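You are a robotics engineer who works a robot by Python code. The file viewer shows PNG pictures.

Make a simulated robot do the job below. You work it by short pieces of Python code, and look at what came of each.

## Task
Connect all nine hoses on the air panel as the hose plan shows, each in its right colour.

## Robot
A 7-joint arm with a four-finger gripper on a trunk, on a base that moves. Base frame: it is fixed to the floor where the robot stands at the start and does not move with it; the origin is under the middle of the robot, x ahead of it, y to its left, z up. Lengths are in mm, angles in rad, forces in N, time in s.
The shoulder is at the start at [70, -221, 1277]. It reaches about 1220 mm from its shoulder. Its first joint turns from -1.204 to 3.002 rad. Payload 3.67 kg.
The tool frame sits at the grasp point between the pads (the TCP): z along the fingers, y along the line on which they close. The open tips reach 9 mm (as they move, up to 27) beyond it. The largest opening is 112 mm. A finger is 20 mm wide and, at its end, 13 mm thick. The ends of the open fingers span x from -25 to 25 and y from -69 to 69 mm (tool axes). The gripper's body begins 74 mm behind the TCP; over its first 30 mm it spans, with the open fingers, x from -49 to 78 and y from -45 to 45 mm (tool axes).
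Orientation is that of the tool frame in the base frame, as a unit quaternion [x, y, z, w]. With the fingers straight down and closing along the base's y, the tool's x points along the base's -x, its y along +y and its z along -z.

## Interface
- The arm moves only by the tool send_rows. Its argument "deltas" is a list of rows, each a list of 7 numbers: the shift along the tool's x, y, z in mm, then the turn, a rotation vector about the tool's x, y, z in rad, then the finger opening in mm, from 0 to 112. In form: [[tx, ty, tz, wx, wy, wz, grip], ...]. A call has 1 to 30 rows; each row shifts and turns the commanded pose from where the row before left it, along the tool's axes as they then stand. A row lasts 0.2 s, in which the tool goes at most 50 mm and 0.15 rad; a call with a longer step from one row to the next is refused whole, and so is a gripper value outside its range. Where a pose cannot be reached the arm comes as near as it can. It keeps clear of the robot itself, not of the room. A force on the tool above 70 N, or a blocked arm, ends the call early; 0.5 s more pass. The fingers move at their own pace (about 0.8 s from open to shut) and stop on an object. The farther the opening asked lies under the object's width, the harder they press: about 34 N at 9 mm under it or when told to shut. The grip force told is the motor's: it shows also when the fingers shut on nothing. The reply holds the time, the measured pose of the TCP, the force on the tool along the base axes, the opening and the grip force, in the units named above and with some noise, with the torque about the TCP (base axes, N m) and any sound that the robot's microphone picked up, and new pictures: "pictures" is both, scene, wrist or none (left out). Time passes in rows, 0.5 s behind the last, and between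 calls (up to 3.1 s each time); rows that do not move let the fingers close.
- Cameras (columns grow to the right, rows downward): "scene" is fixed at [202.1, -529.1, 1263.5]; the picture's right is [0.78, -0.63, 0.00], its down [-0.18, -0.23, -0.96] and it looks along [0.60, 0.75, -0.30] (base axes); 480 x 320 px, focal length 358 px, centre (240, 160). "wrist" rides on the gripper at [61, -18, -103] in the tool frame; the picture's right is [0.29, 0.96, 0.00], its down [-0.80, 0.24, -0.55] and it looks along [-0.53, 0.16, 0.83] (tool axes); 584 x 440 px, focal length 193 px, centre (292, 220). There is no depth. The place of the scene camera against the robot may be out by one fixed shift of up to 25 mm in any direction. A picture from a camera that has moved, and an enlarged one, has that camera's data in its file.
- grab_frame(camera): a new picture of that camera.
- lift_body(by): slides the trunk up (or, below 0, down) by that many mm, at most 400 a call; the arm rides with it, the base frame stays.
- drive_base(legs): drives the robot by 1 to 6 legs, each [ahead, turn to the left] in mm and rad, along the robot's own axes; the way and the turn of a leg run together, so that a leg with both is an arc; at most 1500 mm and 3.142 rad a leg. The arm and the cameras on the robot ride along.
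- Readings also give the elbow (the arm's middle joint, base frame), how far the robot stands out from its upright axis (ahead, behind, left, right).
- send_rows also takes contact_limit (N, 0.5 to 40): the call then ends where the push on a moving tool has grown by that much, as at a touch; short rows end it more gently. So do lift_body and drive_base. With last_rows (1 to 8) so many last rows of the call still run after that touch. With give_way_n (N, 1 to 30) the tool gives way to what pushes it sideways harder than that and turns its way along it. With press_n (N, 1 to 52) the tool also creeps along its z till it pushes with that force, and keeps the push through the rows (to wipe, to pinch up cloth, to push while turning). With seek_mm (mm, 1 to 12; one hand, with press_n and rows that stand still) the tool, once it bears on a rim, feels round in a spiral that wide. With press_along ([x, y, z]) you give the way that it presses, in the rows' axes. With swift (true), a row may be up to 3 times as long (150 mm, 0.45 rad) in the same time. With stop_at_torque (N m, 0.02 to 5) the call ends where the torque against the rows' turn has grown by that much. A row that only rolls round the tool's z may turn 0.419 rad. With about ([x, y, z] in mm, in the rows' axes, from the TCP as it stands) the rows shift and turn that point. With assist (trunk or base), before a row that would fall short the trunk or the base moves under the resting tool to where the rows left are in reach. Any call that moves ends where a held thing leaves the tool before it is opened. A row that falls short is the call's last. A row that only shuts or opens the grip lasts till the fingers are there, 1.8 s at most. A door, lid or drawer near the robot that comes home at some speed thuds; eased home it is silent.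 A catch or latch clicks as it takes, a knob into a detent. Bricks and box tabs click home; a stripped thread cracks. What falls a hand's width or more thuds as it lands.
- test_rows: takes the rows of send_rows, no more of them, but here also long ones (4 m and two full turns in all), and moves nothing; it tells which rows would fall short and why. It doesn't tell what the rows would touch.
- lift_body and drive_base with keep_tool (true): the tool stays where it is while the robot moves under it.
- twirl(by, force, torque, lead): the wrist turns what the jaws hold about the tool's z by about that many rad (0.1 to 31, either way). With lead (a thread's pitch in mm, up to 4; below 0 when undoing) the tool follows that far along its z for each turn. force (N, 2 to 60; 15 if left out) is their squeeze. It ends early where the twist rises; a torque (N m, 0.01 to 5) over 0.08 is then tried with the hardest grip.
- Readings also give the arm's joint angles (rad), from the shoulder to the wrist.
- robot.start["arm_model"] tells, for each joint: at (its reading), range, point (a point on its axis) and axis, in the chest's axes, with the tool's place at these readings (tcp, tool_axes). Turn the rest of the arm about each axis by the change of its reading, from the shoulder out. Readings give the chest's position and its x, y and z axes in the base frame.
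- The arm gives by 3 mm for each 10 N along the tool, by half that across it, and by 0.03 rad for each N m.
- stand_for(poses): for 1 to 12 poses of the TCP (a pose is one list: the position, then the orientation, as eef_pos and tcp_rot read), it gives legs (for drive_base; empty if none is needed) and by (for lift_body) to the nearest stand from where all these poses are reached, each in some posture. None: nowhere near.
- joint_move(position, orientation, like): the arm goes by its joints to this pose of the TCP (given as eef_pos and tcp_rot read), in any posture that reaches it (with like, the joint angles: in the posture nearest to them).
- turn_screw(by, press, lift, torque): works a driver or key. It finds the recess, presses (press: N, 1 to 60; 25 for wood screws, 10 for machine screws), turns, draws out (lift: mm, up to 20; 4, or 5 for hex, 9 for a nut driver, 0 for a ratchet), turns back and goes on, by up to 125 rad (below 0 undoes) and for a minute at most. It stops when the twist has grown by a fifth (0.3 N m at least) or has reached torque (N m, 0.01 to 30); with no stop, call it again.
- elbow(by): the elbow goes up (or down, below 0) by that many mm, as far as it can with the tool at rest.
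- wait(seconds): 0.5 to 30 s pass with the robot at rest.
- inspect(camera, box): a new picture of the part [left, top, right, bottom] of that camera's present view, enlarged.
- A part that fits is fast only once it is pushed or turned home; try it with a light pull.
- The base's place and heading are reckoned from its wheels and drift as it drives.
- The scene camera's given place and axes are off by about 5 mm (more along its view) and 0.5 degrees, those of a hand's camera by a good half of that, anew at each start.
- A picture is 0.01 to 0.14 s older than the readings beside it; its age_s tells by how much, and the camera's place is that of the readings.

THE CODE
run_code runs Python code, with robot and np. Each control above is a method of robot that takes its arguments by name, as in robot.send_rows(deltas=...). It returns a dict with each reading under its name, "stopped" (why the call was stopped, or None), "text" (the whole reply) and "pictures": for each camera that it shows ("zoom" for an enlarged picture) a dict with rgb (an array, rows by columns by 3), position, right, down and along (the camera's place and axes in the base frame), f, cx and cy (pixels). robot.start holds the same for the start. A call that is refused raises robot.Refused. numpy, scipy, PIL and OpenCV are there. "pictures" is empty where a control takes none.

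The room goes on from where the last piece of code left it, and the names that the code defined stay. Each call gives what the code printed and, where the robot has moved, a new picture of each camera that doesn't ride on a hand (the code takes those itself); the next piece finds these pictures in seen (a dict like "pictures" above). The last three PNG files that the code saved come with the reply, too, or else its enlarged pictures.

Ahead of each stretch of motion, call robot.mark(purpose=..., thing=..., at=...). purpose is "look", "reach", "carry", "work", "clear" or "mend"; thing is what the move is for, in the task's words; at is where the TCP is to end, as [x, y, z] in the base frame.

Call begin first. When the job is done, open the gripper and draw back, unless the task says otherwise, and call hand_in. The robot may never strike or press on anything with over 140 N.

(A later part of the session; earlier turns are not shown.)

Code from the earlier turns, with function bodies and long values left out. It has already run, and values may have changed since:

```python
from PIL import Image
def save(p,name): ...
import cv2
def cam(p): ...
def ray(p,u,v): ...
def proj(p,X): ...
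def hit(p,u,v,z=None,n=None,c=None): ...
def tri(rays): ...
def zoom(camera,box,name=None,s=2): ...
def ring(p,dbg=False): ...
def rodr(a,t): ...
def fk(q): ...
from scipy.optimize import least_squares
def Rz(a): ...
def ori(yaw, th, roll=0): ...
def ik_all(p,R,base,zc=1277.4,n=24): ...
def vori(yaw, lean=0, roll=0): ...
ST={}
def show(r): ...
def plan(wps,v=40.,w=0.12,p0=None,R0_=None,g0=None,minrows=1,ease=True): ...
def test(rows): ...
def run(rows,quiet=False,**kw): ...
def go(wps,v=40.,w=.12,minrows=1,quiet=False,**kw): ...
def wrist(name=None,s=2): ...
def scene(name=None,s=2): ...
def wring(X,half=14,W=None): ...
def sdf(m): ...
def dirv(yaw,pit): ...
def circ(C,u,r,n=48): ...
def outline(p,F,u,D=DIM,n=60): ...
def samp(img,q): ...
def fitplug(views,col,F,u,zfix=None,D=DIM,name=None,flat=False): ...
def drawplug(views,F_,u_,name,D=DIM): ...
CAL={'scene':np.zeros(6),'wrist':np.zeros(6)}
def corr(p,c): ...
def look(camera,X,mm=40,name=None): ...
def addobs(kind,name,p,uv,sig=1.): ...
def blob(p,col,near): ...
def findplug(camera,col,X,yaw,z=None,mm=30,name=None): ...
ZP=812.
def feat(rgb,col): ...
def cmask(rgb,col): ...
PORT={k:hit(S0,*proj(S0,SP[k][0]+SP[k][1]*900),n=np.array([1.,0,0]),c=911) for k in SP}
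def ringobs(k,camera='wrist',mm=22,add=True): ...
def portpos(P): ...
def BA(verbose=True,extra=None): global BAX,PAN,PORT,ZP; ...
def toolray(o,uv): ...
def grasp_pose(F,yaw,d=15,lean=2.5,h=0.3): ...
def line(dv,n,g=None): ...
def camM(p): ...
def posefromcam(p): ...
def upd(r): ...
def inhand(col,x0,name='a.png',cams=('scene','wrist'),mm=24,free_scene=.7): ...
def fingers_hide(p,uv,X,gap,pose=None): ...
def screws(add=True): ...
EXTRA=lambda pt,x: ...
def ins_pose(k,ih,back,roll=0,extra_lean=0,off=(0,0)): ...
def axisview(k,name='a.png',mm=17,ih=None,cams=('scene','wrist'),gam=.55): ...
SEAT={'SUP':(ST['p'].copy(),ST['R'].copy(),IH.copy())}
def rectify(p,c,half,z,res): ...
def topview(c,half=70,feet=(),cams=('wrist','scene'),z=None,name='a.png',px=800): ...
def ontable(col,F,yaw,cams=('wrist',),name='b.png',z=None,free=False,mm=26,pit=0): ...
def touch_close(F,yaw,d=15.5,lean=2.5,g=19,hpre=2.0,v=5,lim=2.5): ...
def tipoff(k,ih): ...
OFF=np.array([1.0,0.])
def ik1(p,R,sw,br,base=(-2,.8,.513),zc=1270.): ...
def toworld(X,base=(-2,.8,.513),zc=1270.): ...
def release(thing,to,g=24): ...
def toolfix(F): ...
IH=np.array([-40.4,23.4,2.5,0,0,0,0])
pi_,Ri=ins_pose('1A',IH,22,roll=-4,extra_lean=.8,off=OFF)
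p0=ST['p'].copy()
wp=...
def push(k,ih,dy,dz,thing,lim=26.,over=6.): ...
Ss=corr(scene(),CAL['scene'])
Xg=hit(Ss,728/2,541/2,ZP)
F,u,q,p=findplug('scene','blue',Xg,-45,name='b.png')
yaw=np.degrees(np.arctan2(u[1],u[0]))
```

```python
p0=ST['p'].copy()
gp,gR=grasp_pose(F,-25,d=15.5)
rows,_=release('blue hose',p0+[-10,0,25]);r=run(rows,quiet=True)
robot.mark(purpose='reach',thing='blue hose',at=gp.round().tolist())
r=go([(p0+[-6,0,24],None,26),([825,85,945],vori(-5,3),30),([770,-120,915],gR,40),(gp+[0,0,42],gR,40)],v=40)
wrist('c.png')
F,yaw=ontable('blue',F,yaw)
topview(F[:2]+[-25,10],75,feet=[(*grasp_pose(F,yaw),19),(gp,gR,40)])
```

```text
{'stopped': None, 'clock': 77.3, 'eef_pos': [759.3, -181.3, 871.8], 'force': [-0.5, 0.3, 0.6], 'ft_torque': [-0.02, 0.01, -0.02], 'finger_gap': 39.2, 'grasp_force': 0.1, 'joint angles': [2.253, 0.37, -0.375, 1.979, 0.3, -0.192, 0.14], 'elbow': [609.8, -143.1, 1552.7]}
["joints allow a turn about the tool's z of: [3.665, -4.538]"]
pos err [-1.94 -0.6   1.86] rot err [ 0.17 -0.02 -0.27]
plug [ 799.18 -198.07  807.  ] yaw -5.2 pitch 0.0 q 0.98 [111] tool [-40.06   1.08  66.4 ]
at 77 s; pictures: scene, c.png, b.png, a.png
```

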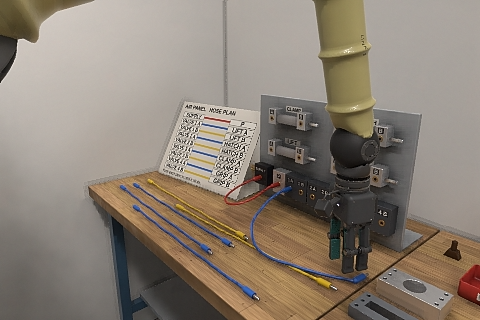

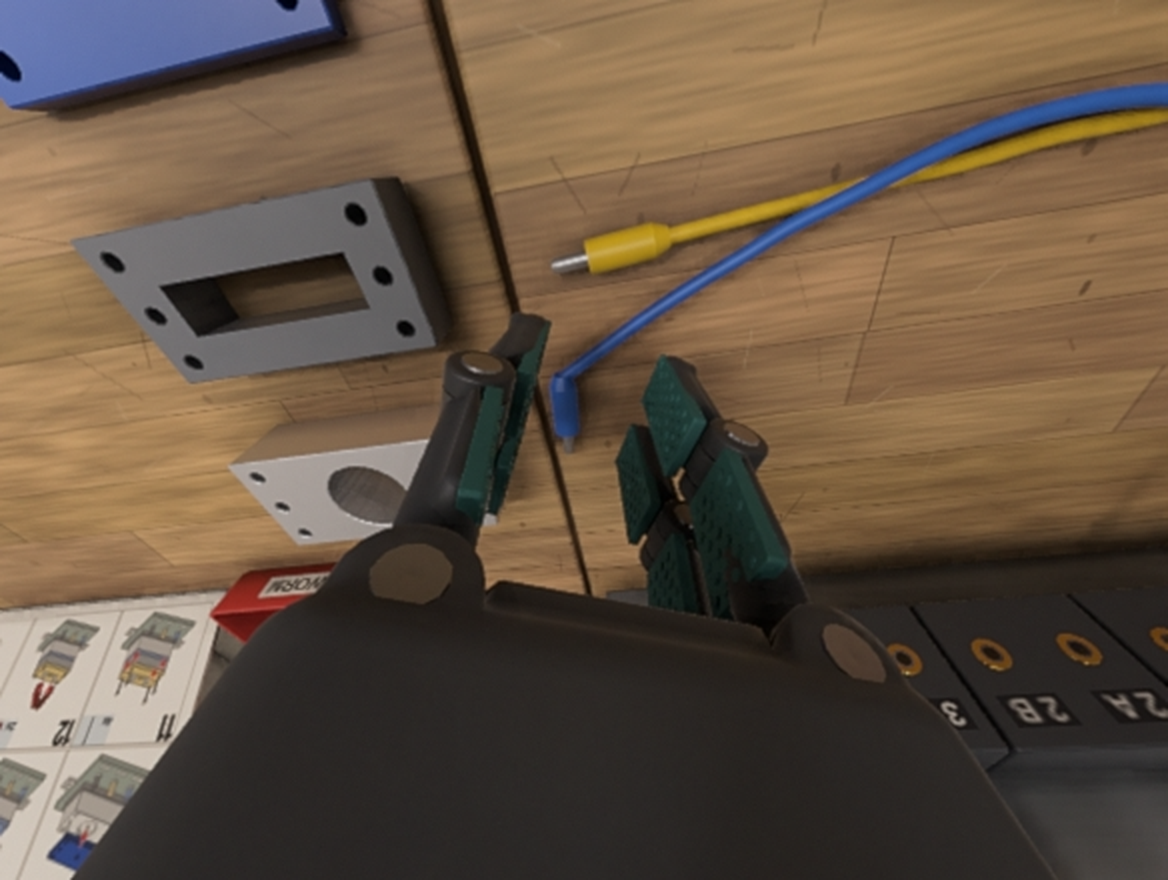

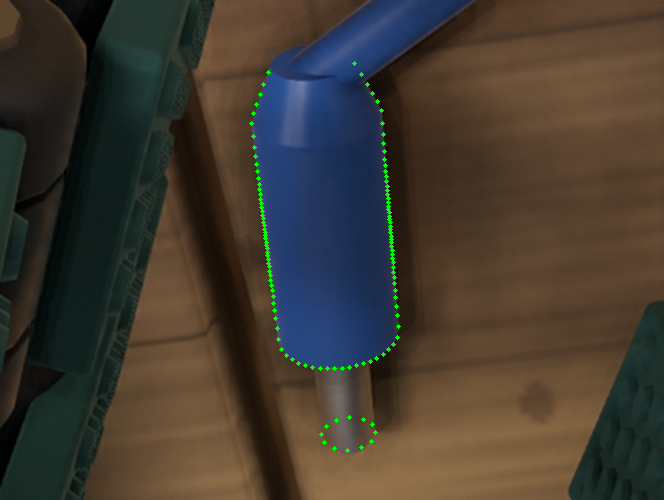

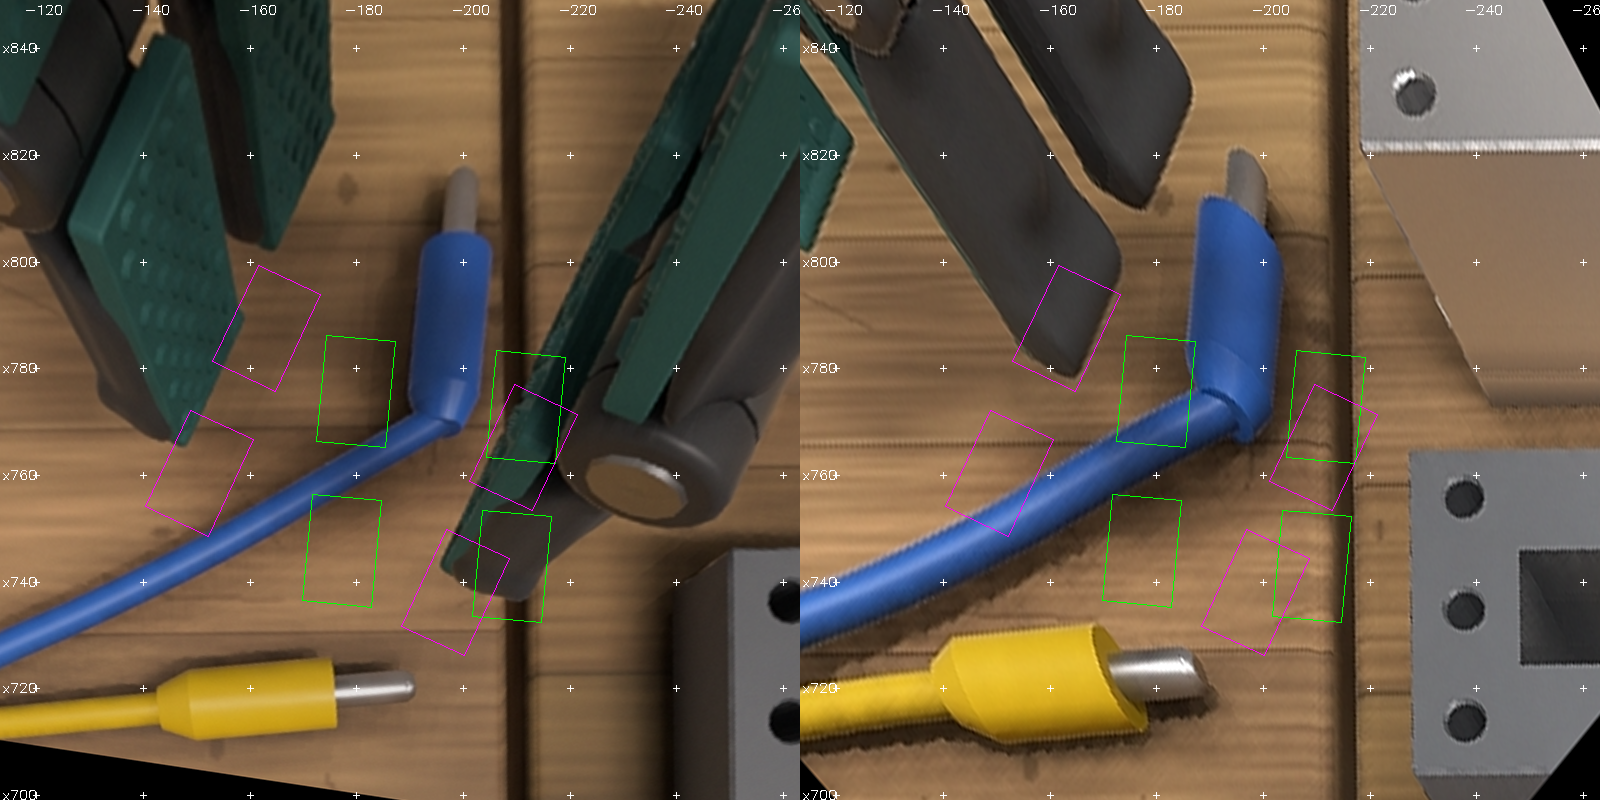

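```python
Fv=np.array([798.5,-209.3,0])
ga,Ra=grasp_pose(Fv,-45,d=5,lean=2.5,h=2.0);gb,Rb=grasp_pose(Fv+[1,1,0],-45,d=13,lean=2.5,h=2.0)
topview(F[:2]+[-25,10],75,feet=[(ga,Ra,44),(gb,Rb,19)],name='c.png')
rows=plan([(ga+[0,0,14],Ra,44),(ga,Ra,44)],v=13)
rows+=[[0,0,0,0,0,0,g] for g in (34.,24.,14.,14.,19.)]
rows+=plan([(gb,Rb,19)],v=5,p0=ga,R0_=Ra,g0=19)
r=run(rows);print(ST['p']-gb)
F,yaw=ontable('blue',Fv,-45,cams=('wrist','scene'))
topview(F[:2]+[-25,10],75,feet=[(ST['p'],ST['R'],19)])
```

```text
{'stopped': None, 'clock': 81.3, 'eef_pos': [771.3, -180.4, 827.4], 'force': [0.0, -0.9, 0.9], 'ft_torque': [0.0, -0.02, 0.0], 'finger_gap': 19.7, 'grasp_force': 0.0, 'joint angles': [2.143, 0.354, -0.358, 1.909, 0.469, -0.194, 0.342], 'elbow': [633.5, -122.3, 1511.3]}
["joints allow a turn about the tool's z of: [3.316, -4.887]"]
[ 1.3  -0.3  -0.85]
plug [ 797.88 -214.15  807.  ] yaw -50.4 pitch 0.0 q 0.87 [52, 38] tool [-39.99  -6.13  23.34]
at 81 s; pictures: scene, c.png, b.png, a.png
```

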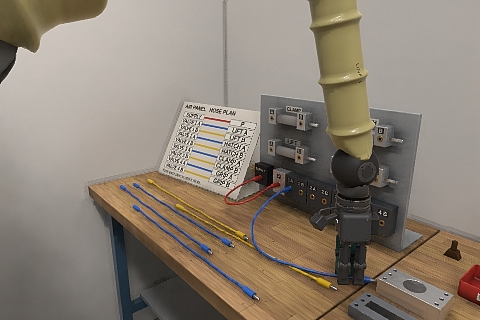

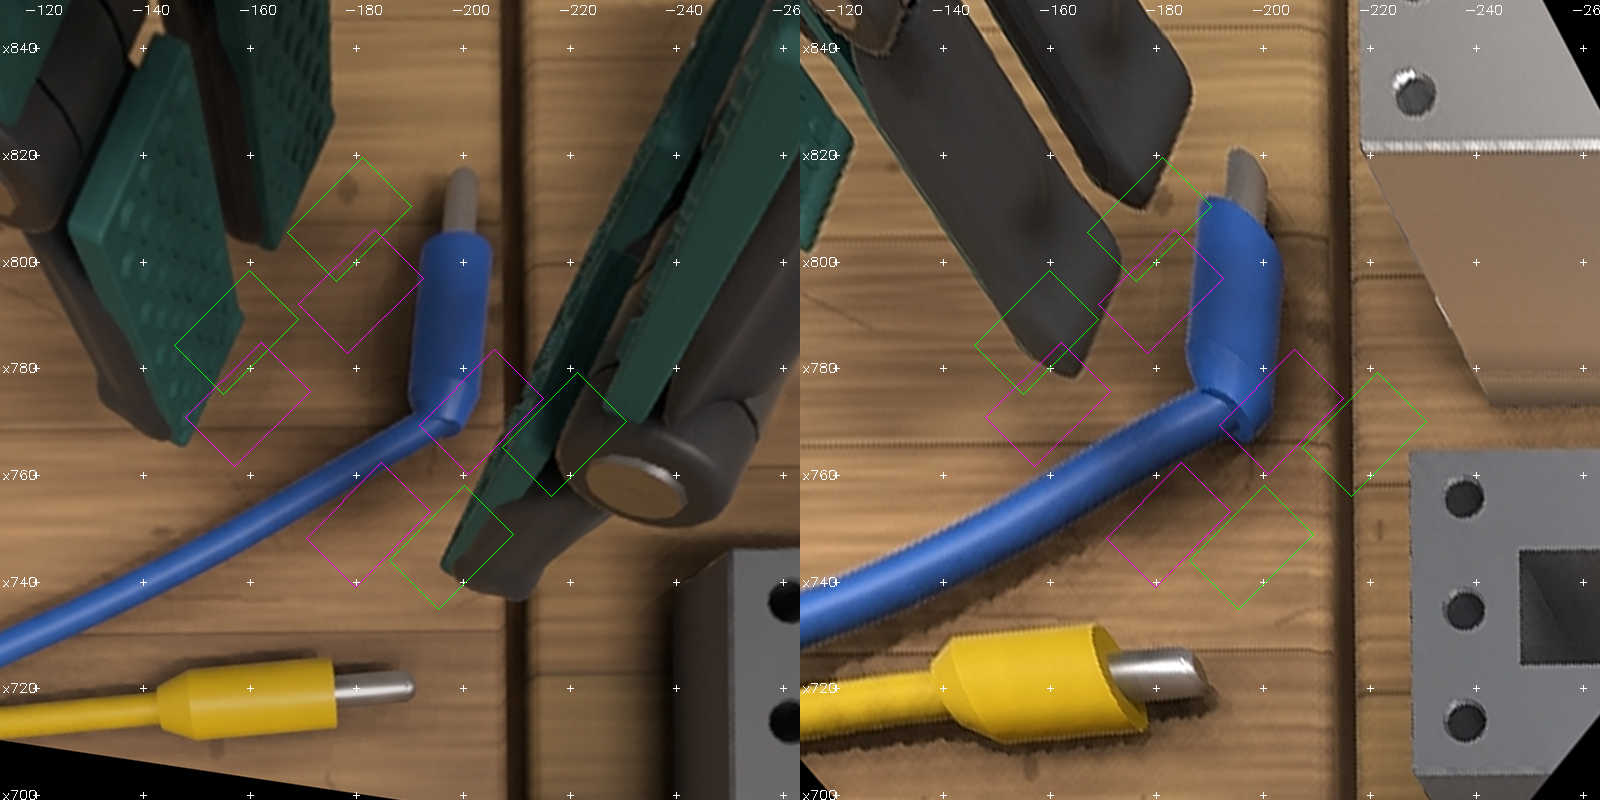

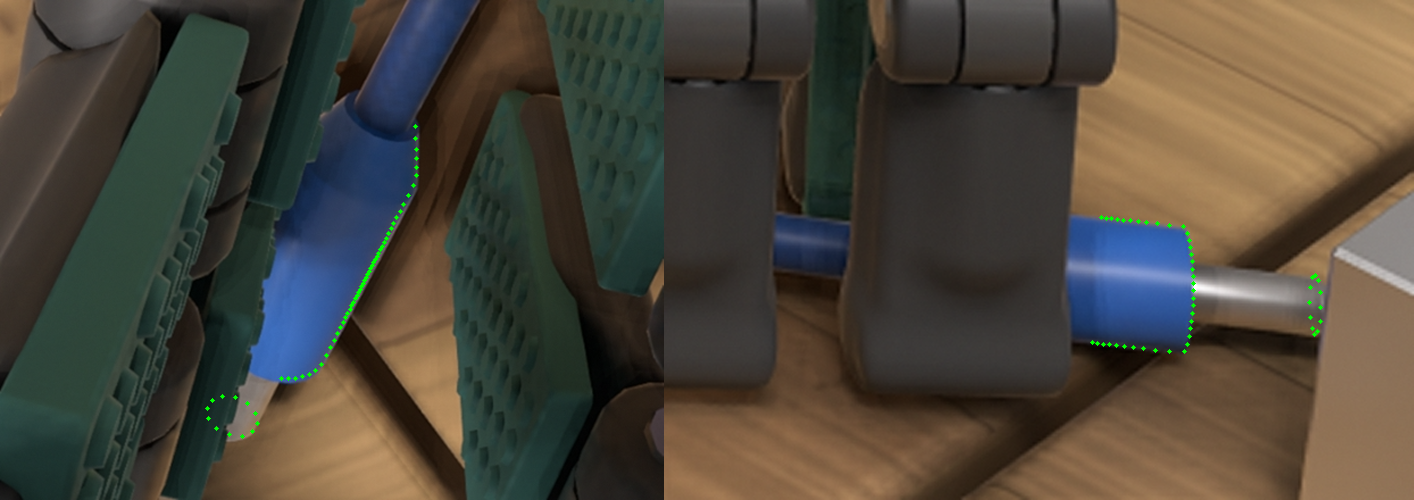

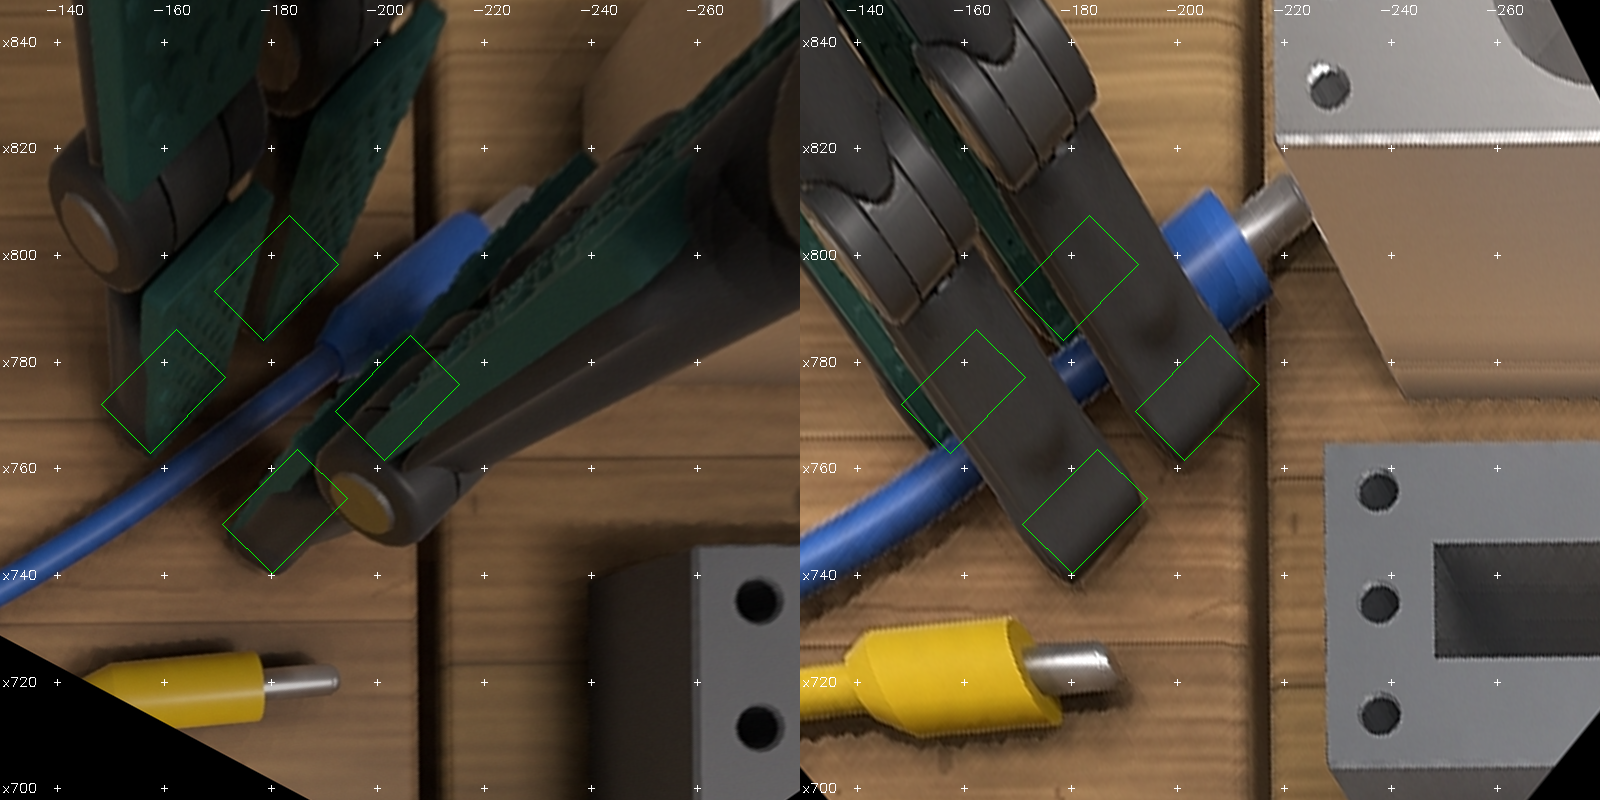

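```python
r=touch_close(F+ST['R'][:,1]*1.5,-51,d=15.0,g=19,hpre=1.5)
IH=inhand('blue',[-40.5,23.4,2.5])
```

```text
{'stopped': None, 'clock': 83.7, 'eef_pos': [771.4, -180.6, 827.4], 'force': [0.3, 0.1, 0.5], 'ft_torque': [0.0, 0.02, 0.03], 'finger_gap': 12.6, 'grasp_force': 32.0, 'joint angles': [2.14, 0.342, -0.365, 1.909, 0.522, -0.194, 0.405], 'elbow': [635.8, -114.0, 1509.4]}
["joints allow a turn about the tool's z of: [3.142, -4.887]", 'a touch in row 3; it went on from row 6']
vs plan [-0.52  0.52 -0.09]
in hand x,z,pitch,y,yaw,shift [-39.17  22.01   3.55  -1.72  -0.19   1.48   0.4 ] q 0.84 [53, 52] world pitch -0.6
at 84 s; pictures: scene, a.png
```

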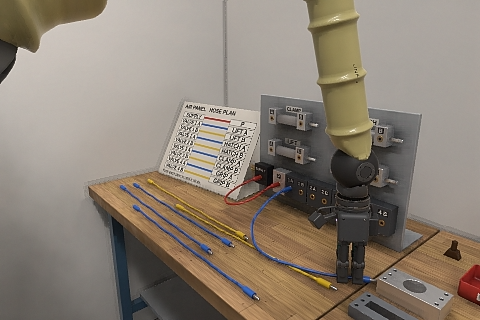

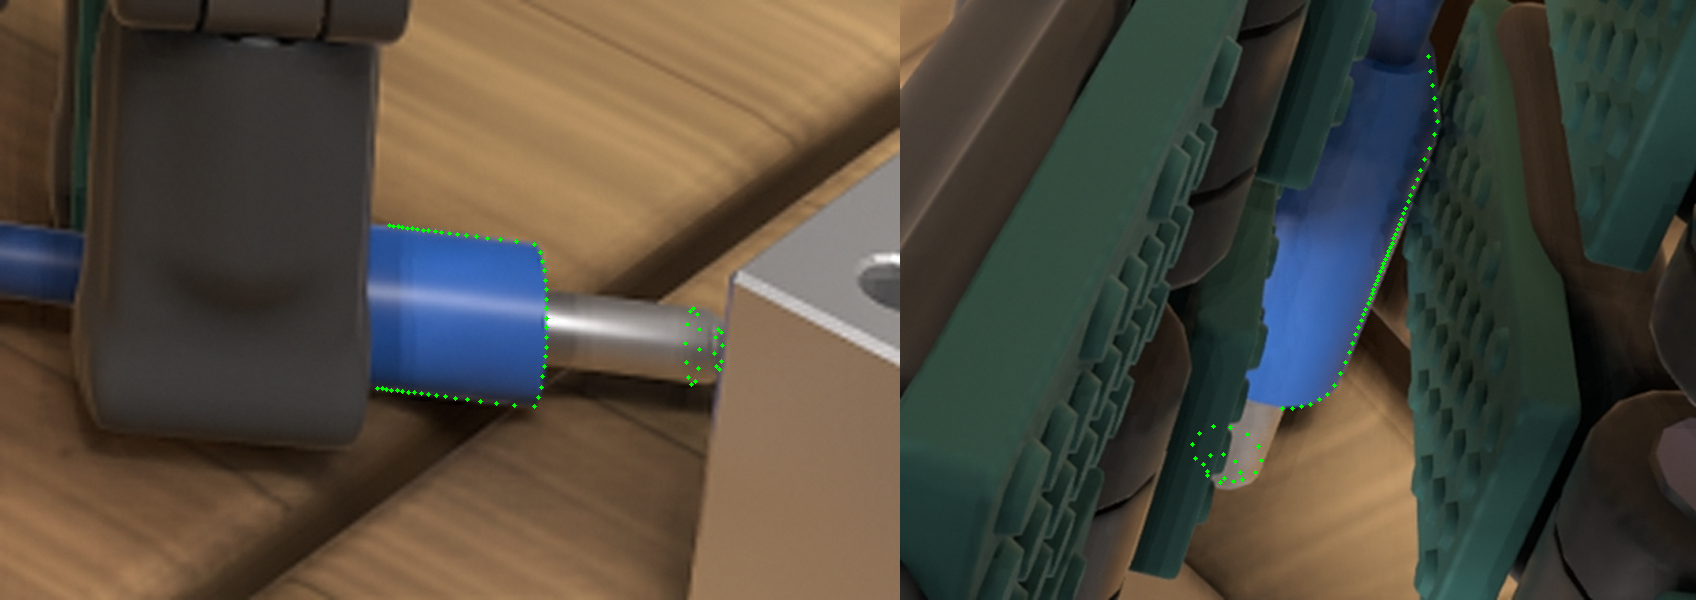

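```python
def refresh():
    pw=robot.grab_frame(camera='wrist')['pictures']['wrist'];ST['p'],ST['R']=posefromcam(pw);ST['W']=pw
_inhand,_ontable,_axisview=inhand,ontable,axisview
def inhand(*a,**k): refresh();return _inhand(*a,**k)
def ontable(*a,**k): refresh();return _ontable(*a,**k)
def axisview(*a,**k): refresh();return _axisview(*a,**k)
IH=inhand('blue',[-39.5,23.2,2.5],name='c.png')
IH=np.array([-39.3,23.0,2.8,0,0,0,0])
pi_,Ri=ins_pose('LA',IH,26,roll=-19,extra_lean=.5,off=OFF)
robot.mark(purpose='carry',thing='blue hose',at=(pi_+[26,0,0]).round().tolist())
p0=ST['p'].copy()
wp=[(p0+[0,4,35],None,2),([770,-60,965],vori(-30,3,-4),2),([795,130,1010],vori(-8,3,-14),2),(pi_+[-18,-4,2],Ri,2),(pi_,Ri,2)]
rows=plan(wp,v=36);test(rows)
r=go(wp,v=36)
scene('b.png')
vs=axisview('LA',ih=IH);print(tipoff('LA',IH))
```

```text
in hand x,z,pitch,y,yaw,shift [-38.64  21.39   3.01  -1.84  -0.31   2.05   0.89] q 0.78 [53, 52] world pitch -0.1
every row is in reach
{'stopped': None, 'clock': 87.4, 'eef_pos': [851.6, 213.2, 997.2], 'force': [-0.5, -0.2, 0.2], 'ft_torque': [0.0, -0.02, 0.01], 'finger_gap': 12.6, 'grasp_force': 32.0, 'joint angles': [2.15, -0.23, -0.168, 1.414, -0.047, -0.885, 0.606], 'elbow': [502.4, 156.3, 1526.5]}
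["joints allow a turn about the tool's z of: [1.047, -4.189]"]
pos err [0.52 0.44 2.33] rot err [ 0.16  0.24 -0.13]
tip - port [-10.3    1.24   1.66]
[-10.98  -0.07   1.97]
at 88 s; pictures: scene, c.png, b.png, a.png
```

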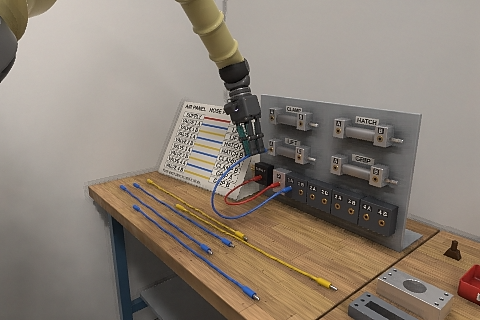

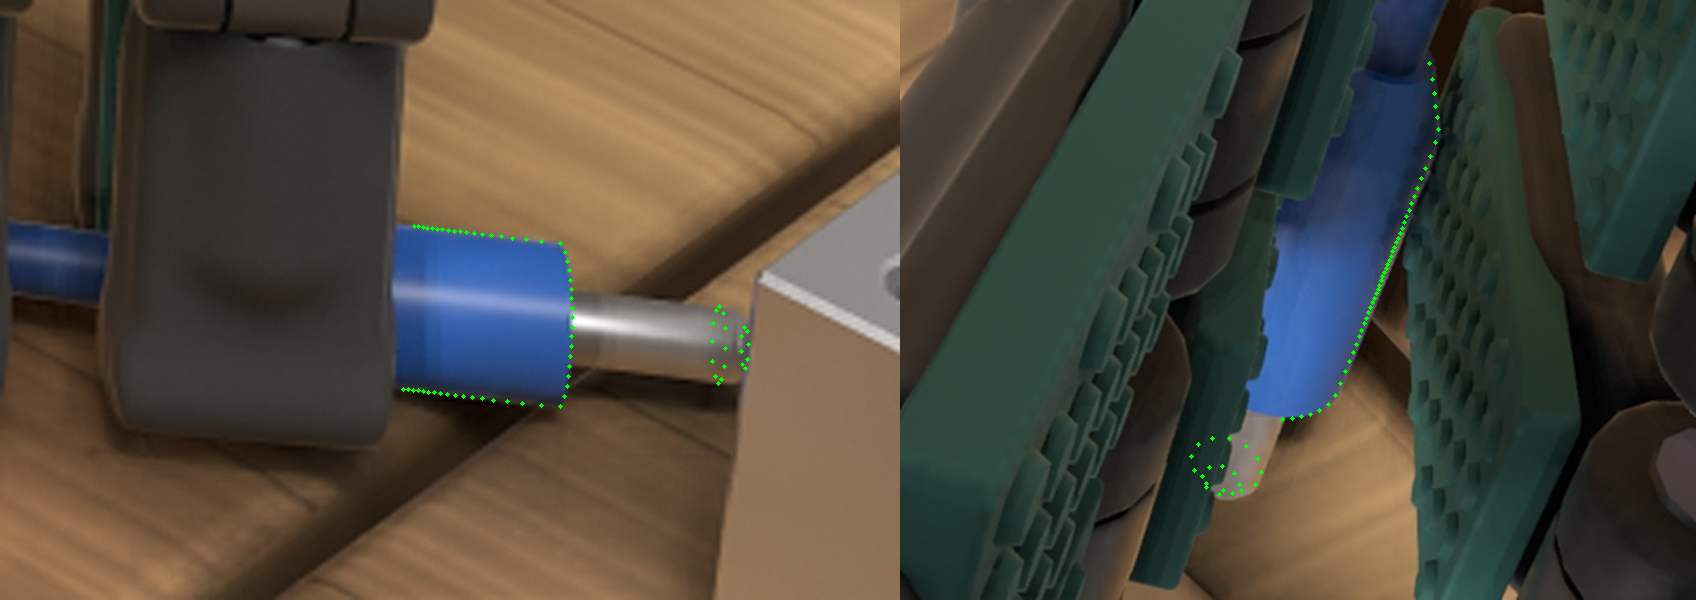

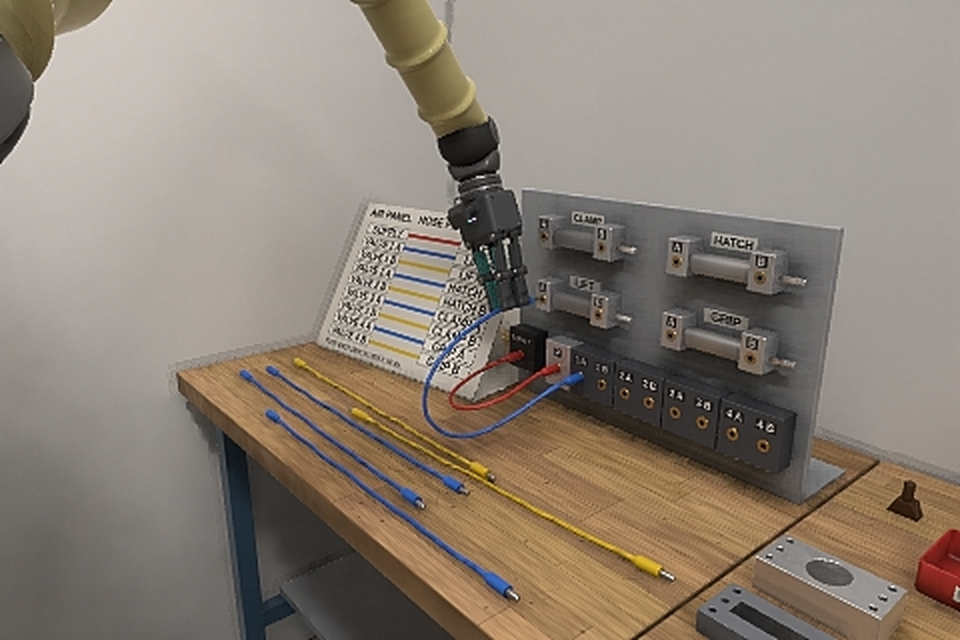

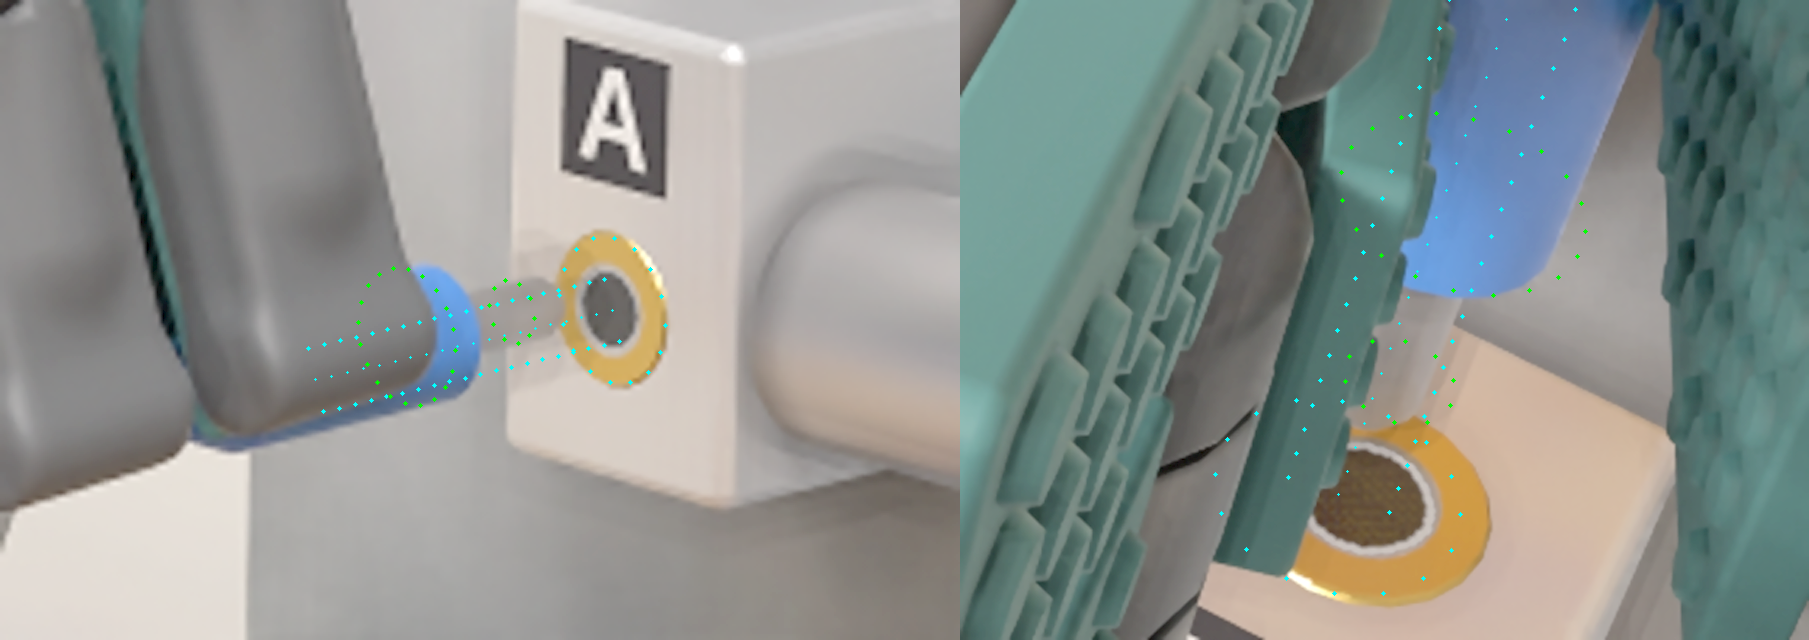

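```python
def wdir(p,k):
    n=dirv(PAN[3]/1000,0);v=PORT[k]-p['position'];w=np.cross(v,n);w/=np.linalg.norm(w)
    return w*np.sign(w[1]+w[2])
def ringshift(p,k,F,u):
    n=dirv(PAN[3]/1000,0);im=cv2.GaussianBlur(p['rgb'],(3,3),0).astype(float);ft=(im[...,0]-im[...,2])/(im[...,0]+im[...,2]+20)
    s=p['f']/((PORT[k]-p['position'])@p['along']);a=proj(p,circ(PORT[k],n,6.7,60));b=proj(p,circ(PORT[k],n,7.9,60))
    A=proj(p,F-u*30);B=proj(p,F+u*15)
    def vis(q):
        t=np.clip((q-A)@(B-A)/((B-A)@(B-A)),0,1);d=np.linalg.norm(q-A-t[:,None]*(B-A),axis=1)
        return (d>4.5*s)&~fingers_hide(p,q,PORT[k],ST['r']['finger_gap'])
    best=(-9,0,0);sh=np.zeros(2)
    for R_,st in((3.6,.4),(.5,.1)):
        w=vis(b+sh)&vis(a+sh)
        if w.sum()<8: return None
        c=[(np.clip(samp(ft,a[w]+sh+[dx,dy])-samp(ft,b[w]+sh+[dx,dy]),-.3,.3).mean(),dx,dy) for dx in np.arange(-R_,R_,st)*s for dy in np.arange(-R_,R_,st)*s]
        best=max(c);sh=sh+best[1:]
    return sh,best[0],(a[w]+b[w])/2+sh
def rel(k,col,ih,name='a.png',mm=17):
    refresh();n=dirv(PAN[3]/1000,0);an=np.radians(ih[2]);F=ST['p']+ST['R']@np.array([ih[0],0,ih[1]]);u=ST['R']@np.array([-np.cos(an),0,np.sin(an)])
    ims=[];E={};Wd={};gap=ST['r']['finger_gap']
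    for c in ('scene','wrist'):
        p=look(c,F+u*4,mm);s=p['f']/((F-p['position'])@p['along']);w=wdir(p,k);Wd[c]=w
        rs=ringshift(p,k,F,u) if c=='wrist' else (np.zeros(2),1,proj(p,circ(PORT[k],n,7.3,24)))
        if rs is None: rs=(np.zeros(2),0,np.zeros((0,2)))
        J=np.stack([proj(p,PORT[k]+w)-proj(p,PORT[k]),proj(p,PORT[k]+n)-proj(p,PORT[k])],1);rw,rn=np.linalg.solve(J,rs[0])
        S=sdf(cmask(p['rgb'],col));x=np.zeros(2)
        for sc in(1.5,.5,.25):
            ol=outline(p,F+w*x[0]+u*x[1],u,n=160);ok=~fingers_hide(p,ol-(proj(p,F+w*x[0]+u*x[1])-proj(p,F))*(c=='scene'),F-u*13,gap)
            H,Wi=S.shape;ok&=(ol[:,0]>2)&(ol[:,0]<Wi-2)&(ol[:,1]>2)&(ol[:,1]<H-2)&(np.linalg.norm(ol-proj(p,F),axis=1)<17*s)
            if ok.sum()<6: break
            xx=x.copy();x=xx+least_squares(lambda d:np.r_[samp(S,outline(p,F+w*(xx+d-1)[0]+u*(xx+d-1)[1],u,n=160))[ok]/s,.05*(xx+d-1)],np.ones(2),loss='cauchy',f_scale=sc,diff_step=.03).x-1
        F2=F+w*x[0]+u*x[1];T=F2+u*15;E[c]=(T-PORT[k])@w-rw
        print(c,'off %.2f  (plug shift %.2f %.2f on %d pts, ring shift %.2f %.2f q %.2f) gap %.1f'%(E[c],x[0],x[1],ok.sum(),rw,rn,rs[1],(PORT[k]-T)@n+rn))
        kk=620/p['rgb'].shape[0];im=cv2.resize(cv2.bilateralFilter(p['rgb'],5,20,3),None,fx=kk,fy=kk,interpolation=cv2.INTER_CUBIC);im=(255*np.clip(im/200.,0,1)**.6).astype(np.uint8)
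        for t in np.arange(0,30,2.):
            for sg in(-3,3): q=(proj(p,PORT[k]-n*t+w*sg)+rs[0])*kk;cv2.circle(im,(int(q[0]),int(q[1])),2,(0,255,255),-1)
        for q in rs[2]*kk: cv2.circle(im,(int(q[0]),int(q[1])),2,(255,0,255),-1)
        for q in np.vstack([outline(p,F2,u,n=160)[ok]]+[proj(p,np.array([F2+u*t+w*sg for t in np.arange(3,14,2.)])) for sg in(-3,3)])*kk: cv2.circle(im,(int(q[0]),int(q[1])),2,(0,200,0),-1)
        ims.append(im)
    Image.fromarray(np.hstack(ims)).save(name);ST['Wd']=Wd;ST['E']=E
    d=solve2(E['scene'],E['wrist']);print('stem off (y,z)',d,'model',tipoff(k,ih));return d
def solve2(es,ew): return np.linalg.solve(np.array([ST['Wd']['scene'][1:],ST['Wd']['wrist'][1:]]),[es,ew])
d=rel('LA','blue',IH)
```

```text
scene off 1.83  (plug shift -0.39 -2.19 on 44 pts, ring shift -0.00 0.00 q 1.00) gap 12.6
wrist off -2.06  (plug shift -1.16 0.78 on 54 pts, ring shift 1.92 -0.36 q 0.19) gap 9.2
stem off (y,z) [-1.65  2.59] model [-11.03  -0.07   2.07]
at 88 s; pictures: a.png
```

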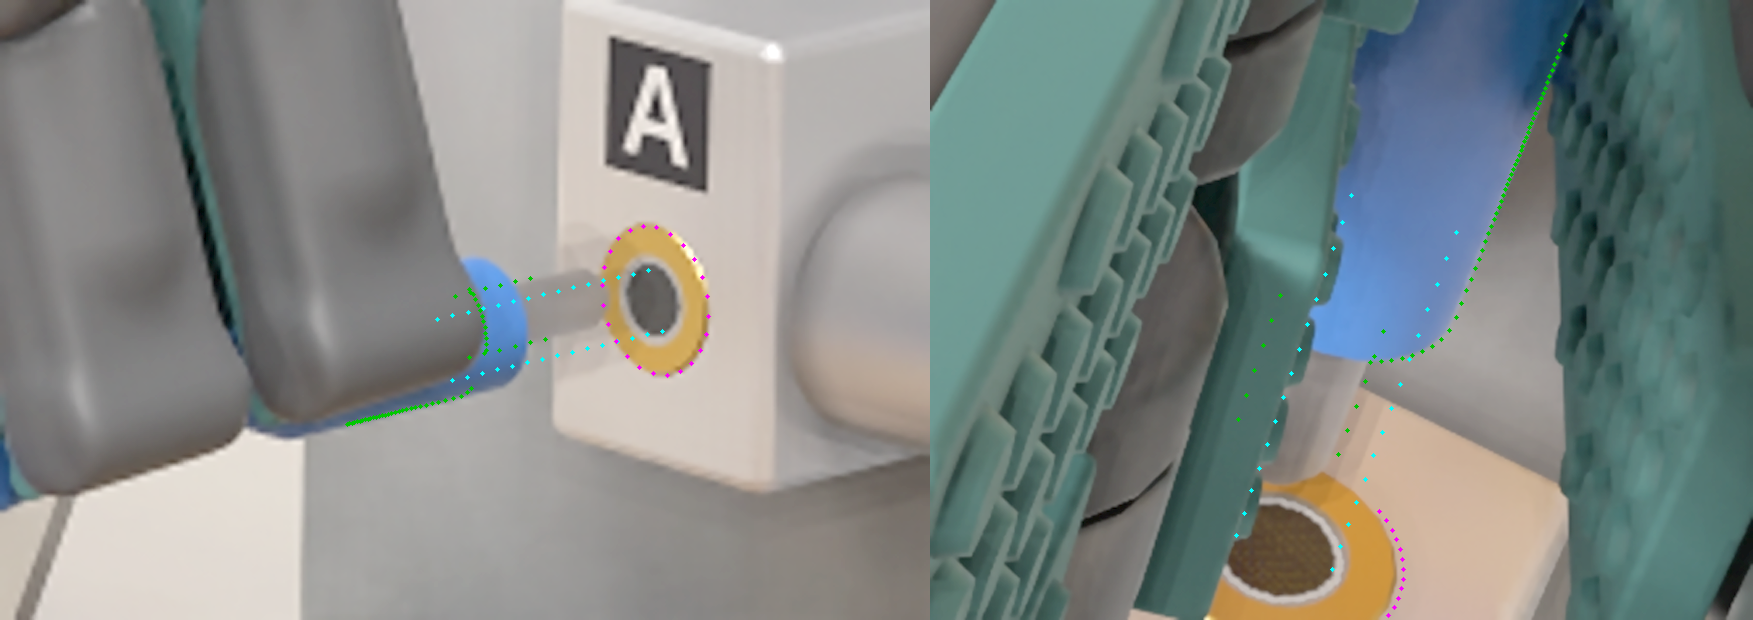

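```python
def push(k,ih,dy,dz,thing,gap=None,lim=24.,over=6.):
    t=tipoff(k,ih);gap=-t[0] if gap is None else gap;a=max(gap-3.5,1.);n=dirv(PAN[3]/1000,0)
    robot.mark(purpose='work',thing=thing,at=(ST['p']+n*(gap+15)).round().tolist())
    r=run(line(n*a+[0,dy,dz],2)+line(n*(gap-a+7),4),contact_limit=8.,quiet=True)
    t1=tipoff(k,ih);print('entered',t1,'moved',t1-t,r['force'],r['stopped'])
    if r['stopped'] or r['force'][0]<-7: return r
    f=r['force'];L=15-(t1[0]-t[0]-gap)+over
    r=run(line(n*2+[0,np.clip(f[1]*.2,-1,1),np.clip(f[2]*.25,-1,1)],1)+line(n*(L-2),int(np.ceil((L-2)/2.8))),contact_limit=lim)
    print('tip-port',tipoff(k,ih));SEAT[k]=(tipoff(k,ih),r['force'],ih.copy());return r
r=push('LA',IH,2.1,-2.3,'blue hose',gap=9.5)
vs=axisview('LA',ih=IH)
```

```text
entered [ 5.77  2.09 -0.16] moved [16.8   2.16 -2.23] [-3.4, -2.3, 0.7] None
{'stopped': None, 'clock': 91.4, 'eef_pos': [877.3, 215.9, 995.7], 'force': [-16.3, -2.1, -0.3], 'ft_torque': [-0.04, 0.36, -0.18], 'finger_gap': 12.6, 'grasp_force': 31.2, 'joint angles': [2.105, -0.204, -0.18, 1.321, -0.051, -0.942, 0.59], 'elbow': [517.8, 153.0, 1506.5]}
["joints allow a turn about the tool's z of: [2.618, -4.189]", 'heard: snap']
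tip-port [14.1   1.15 -0.73]
tip - port [14.49  1.39 -1.47]
at 91 s; pictures: scene, a.png
```

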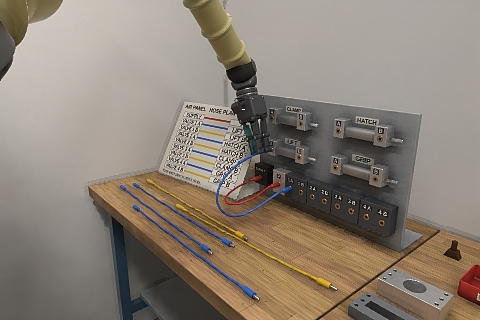

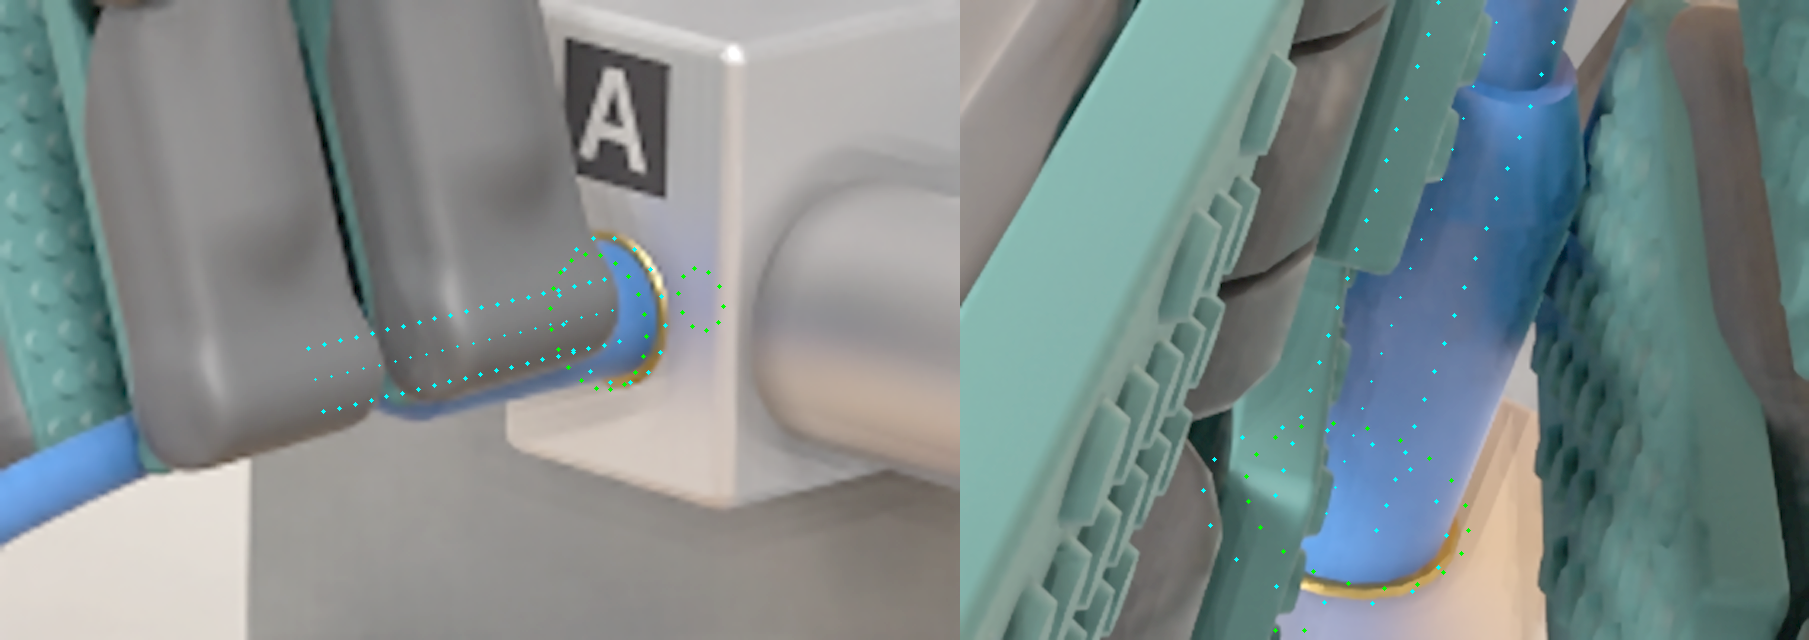

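```python
def leave(thing,up=24,g=24):
    p0=ST['p'].copy();pt=p0-ST['R'][:,2]*up+[-6,0,0]
    rows,_=release(thing,pt,g);r=run(rows,quiet=True)
    return (pt,None,g+2)
F=np.array([680,363,ZP]);yaw=95
gp,gR=grasp_pose(F,yaw,d=15.5)
w0=leave('blue hose')
robot.mark(purpose='reach',thing='yellow hose',at=gp.round().tolist())
r=go([w0,([790,275,1040],vori(35,3,-8),26),([700,322,940],vori(88,2.5),24),(gp+[0,0,26],gR,24)],v=40)
wrist('c.png')
F,yaw=ontable('yellow',F,yaw)
topview(F[:2]+[0,-35],75,feet=[(*grasp_pose(F,yaw),17)])
```

```text
{'stopped': None, 'clock': 96.4, 'eef_pos': [684.5, 322.5, 853.2], 'force': [-1.1, -0.5, 0.1], 'ft_torque': [0.0, 0.02, -0.03], 'finger_gap': 23.8, 'grasp_force': 0.0, 'joint angles': [2.053, -0.016, 0.302, 1.662, -0.539, -0.443, -0.499], 'elbow': [575.2, 87.9, 1485.5]}
["joints allow a turn about the tool's z of: [2.793, -2.967]"]
pos err [ 0.83  1.94 -1.38] rot err [-0.04  0.22 -0.3 ]
plug [678.96 363.41 807.  ] yaw 94.3 pitch 0.0 q 0.85 [87] tool [-38.23   2.04  47.1 ]
at 96 s; pictures: scene, c.png, b.png, a.png
```

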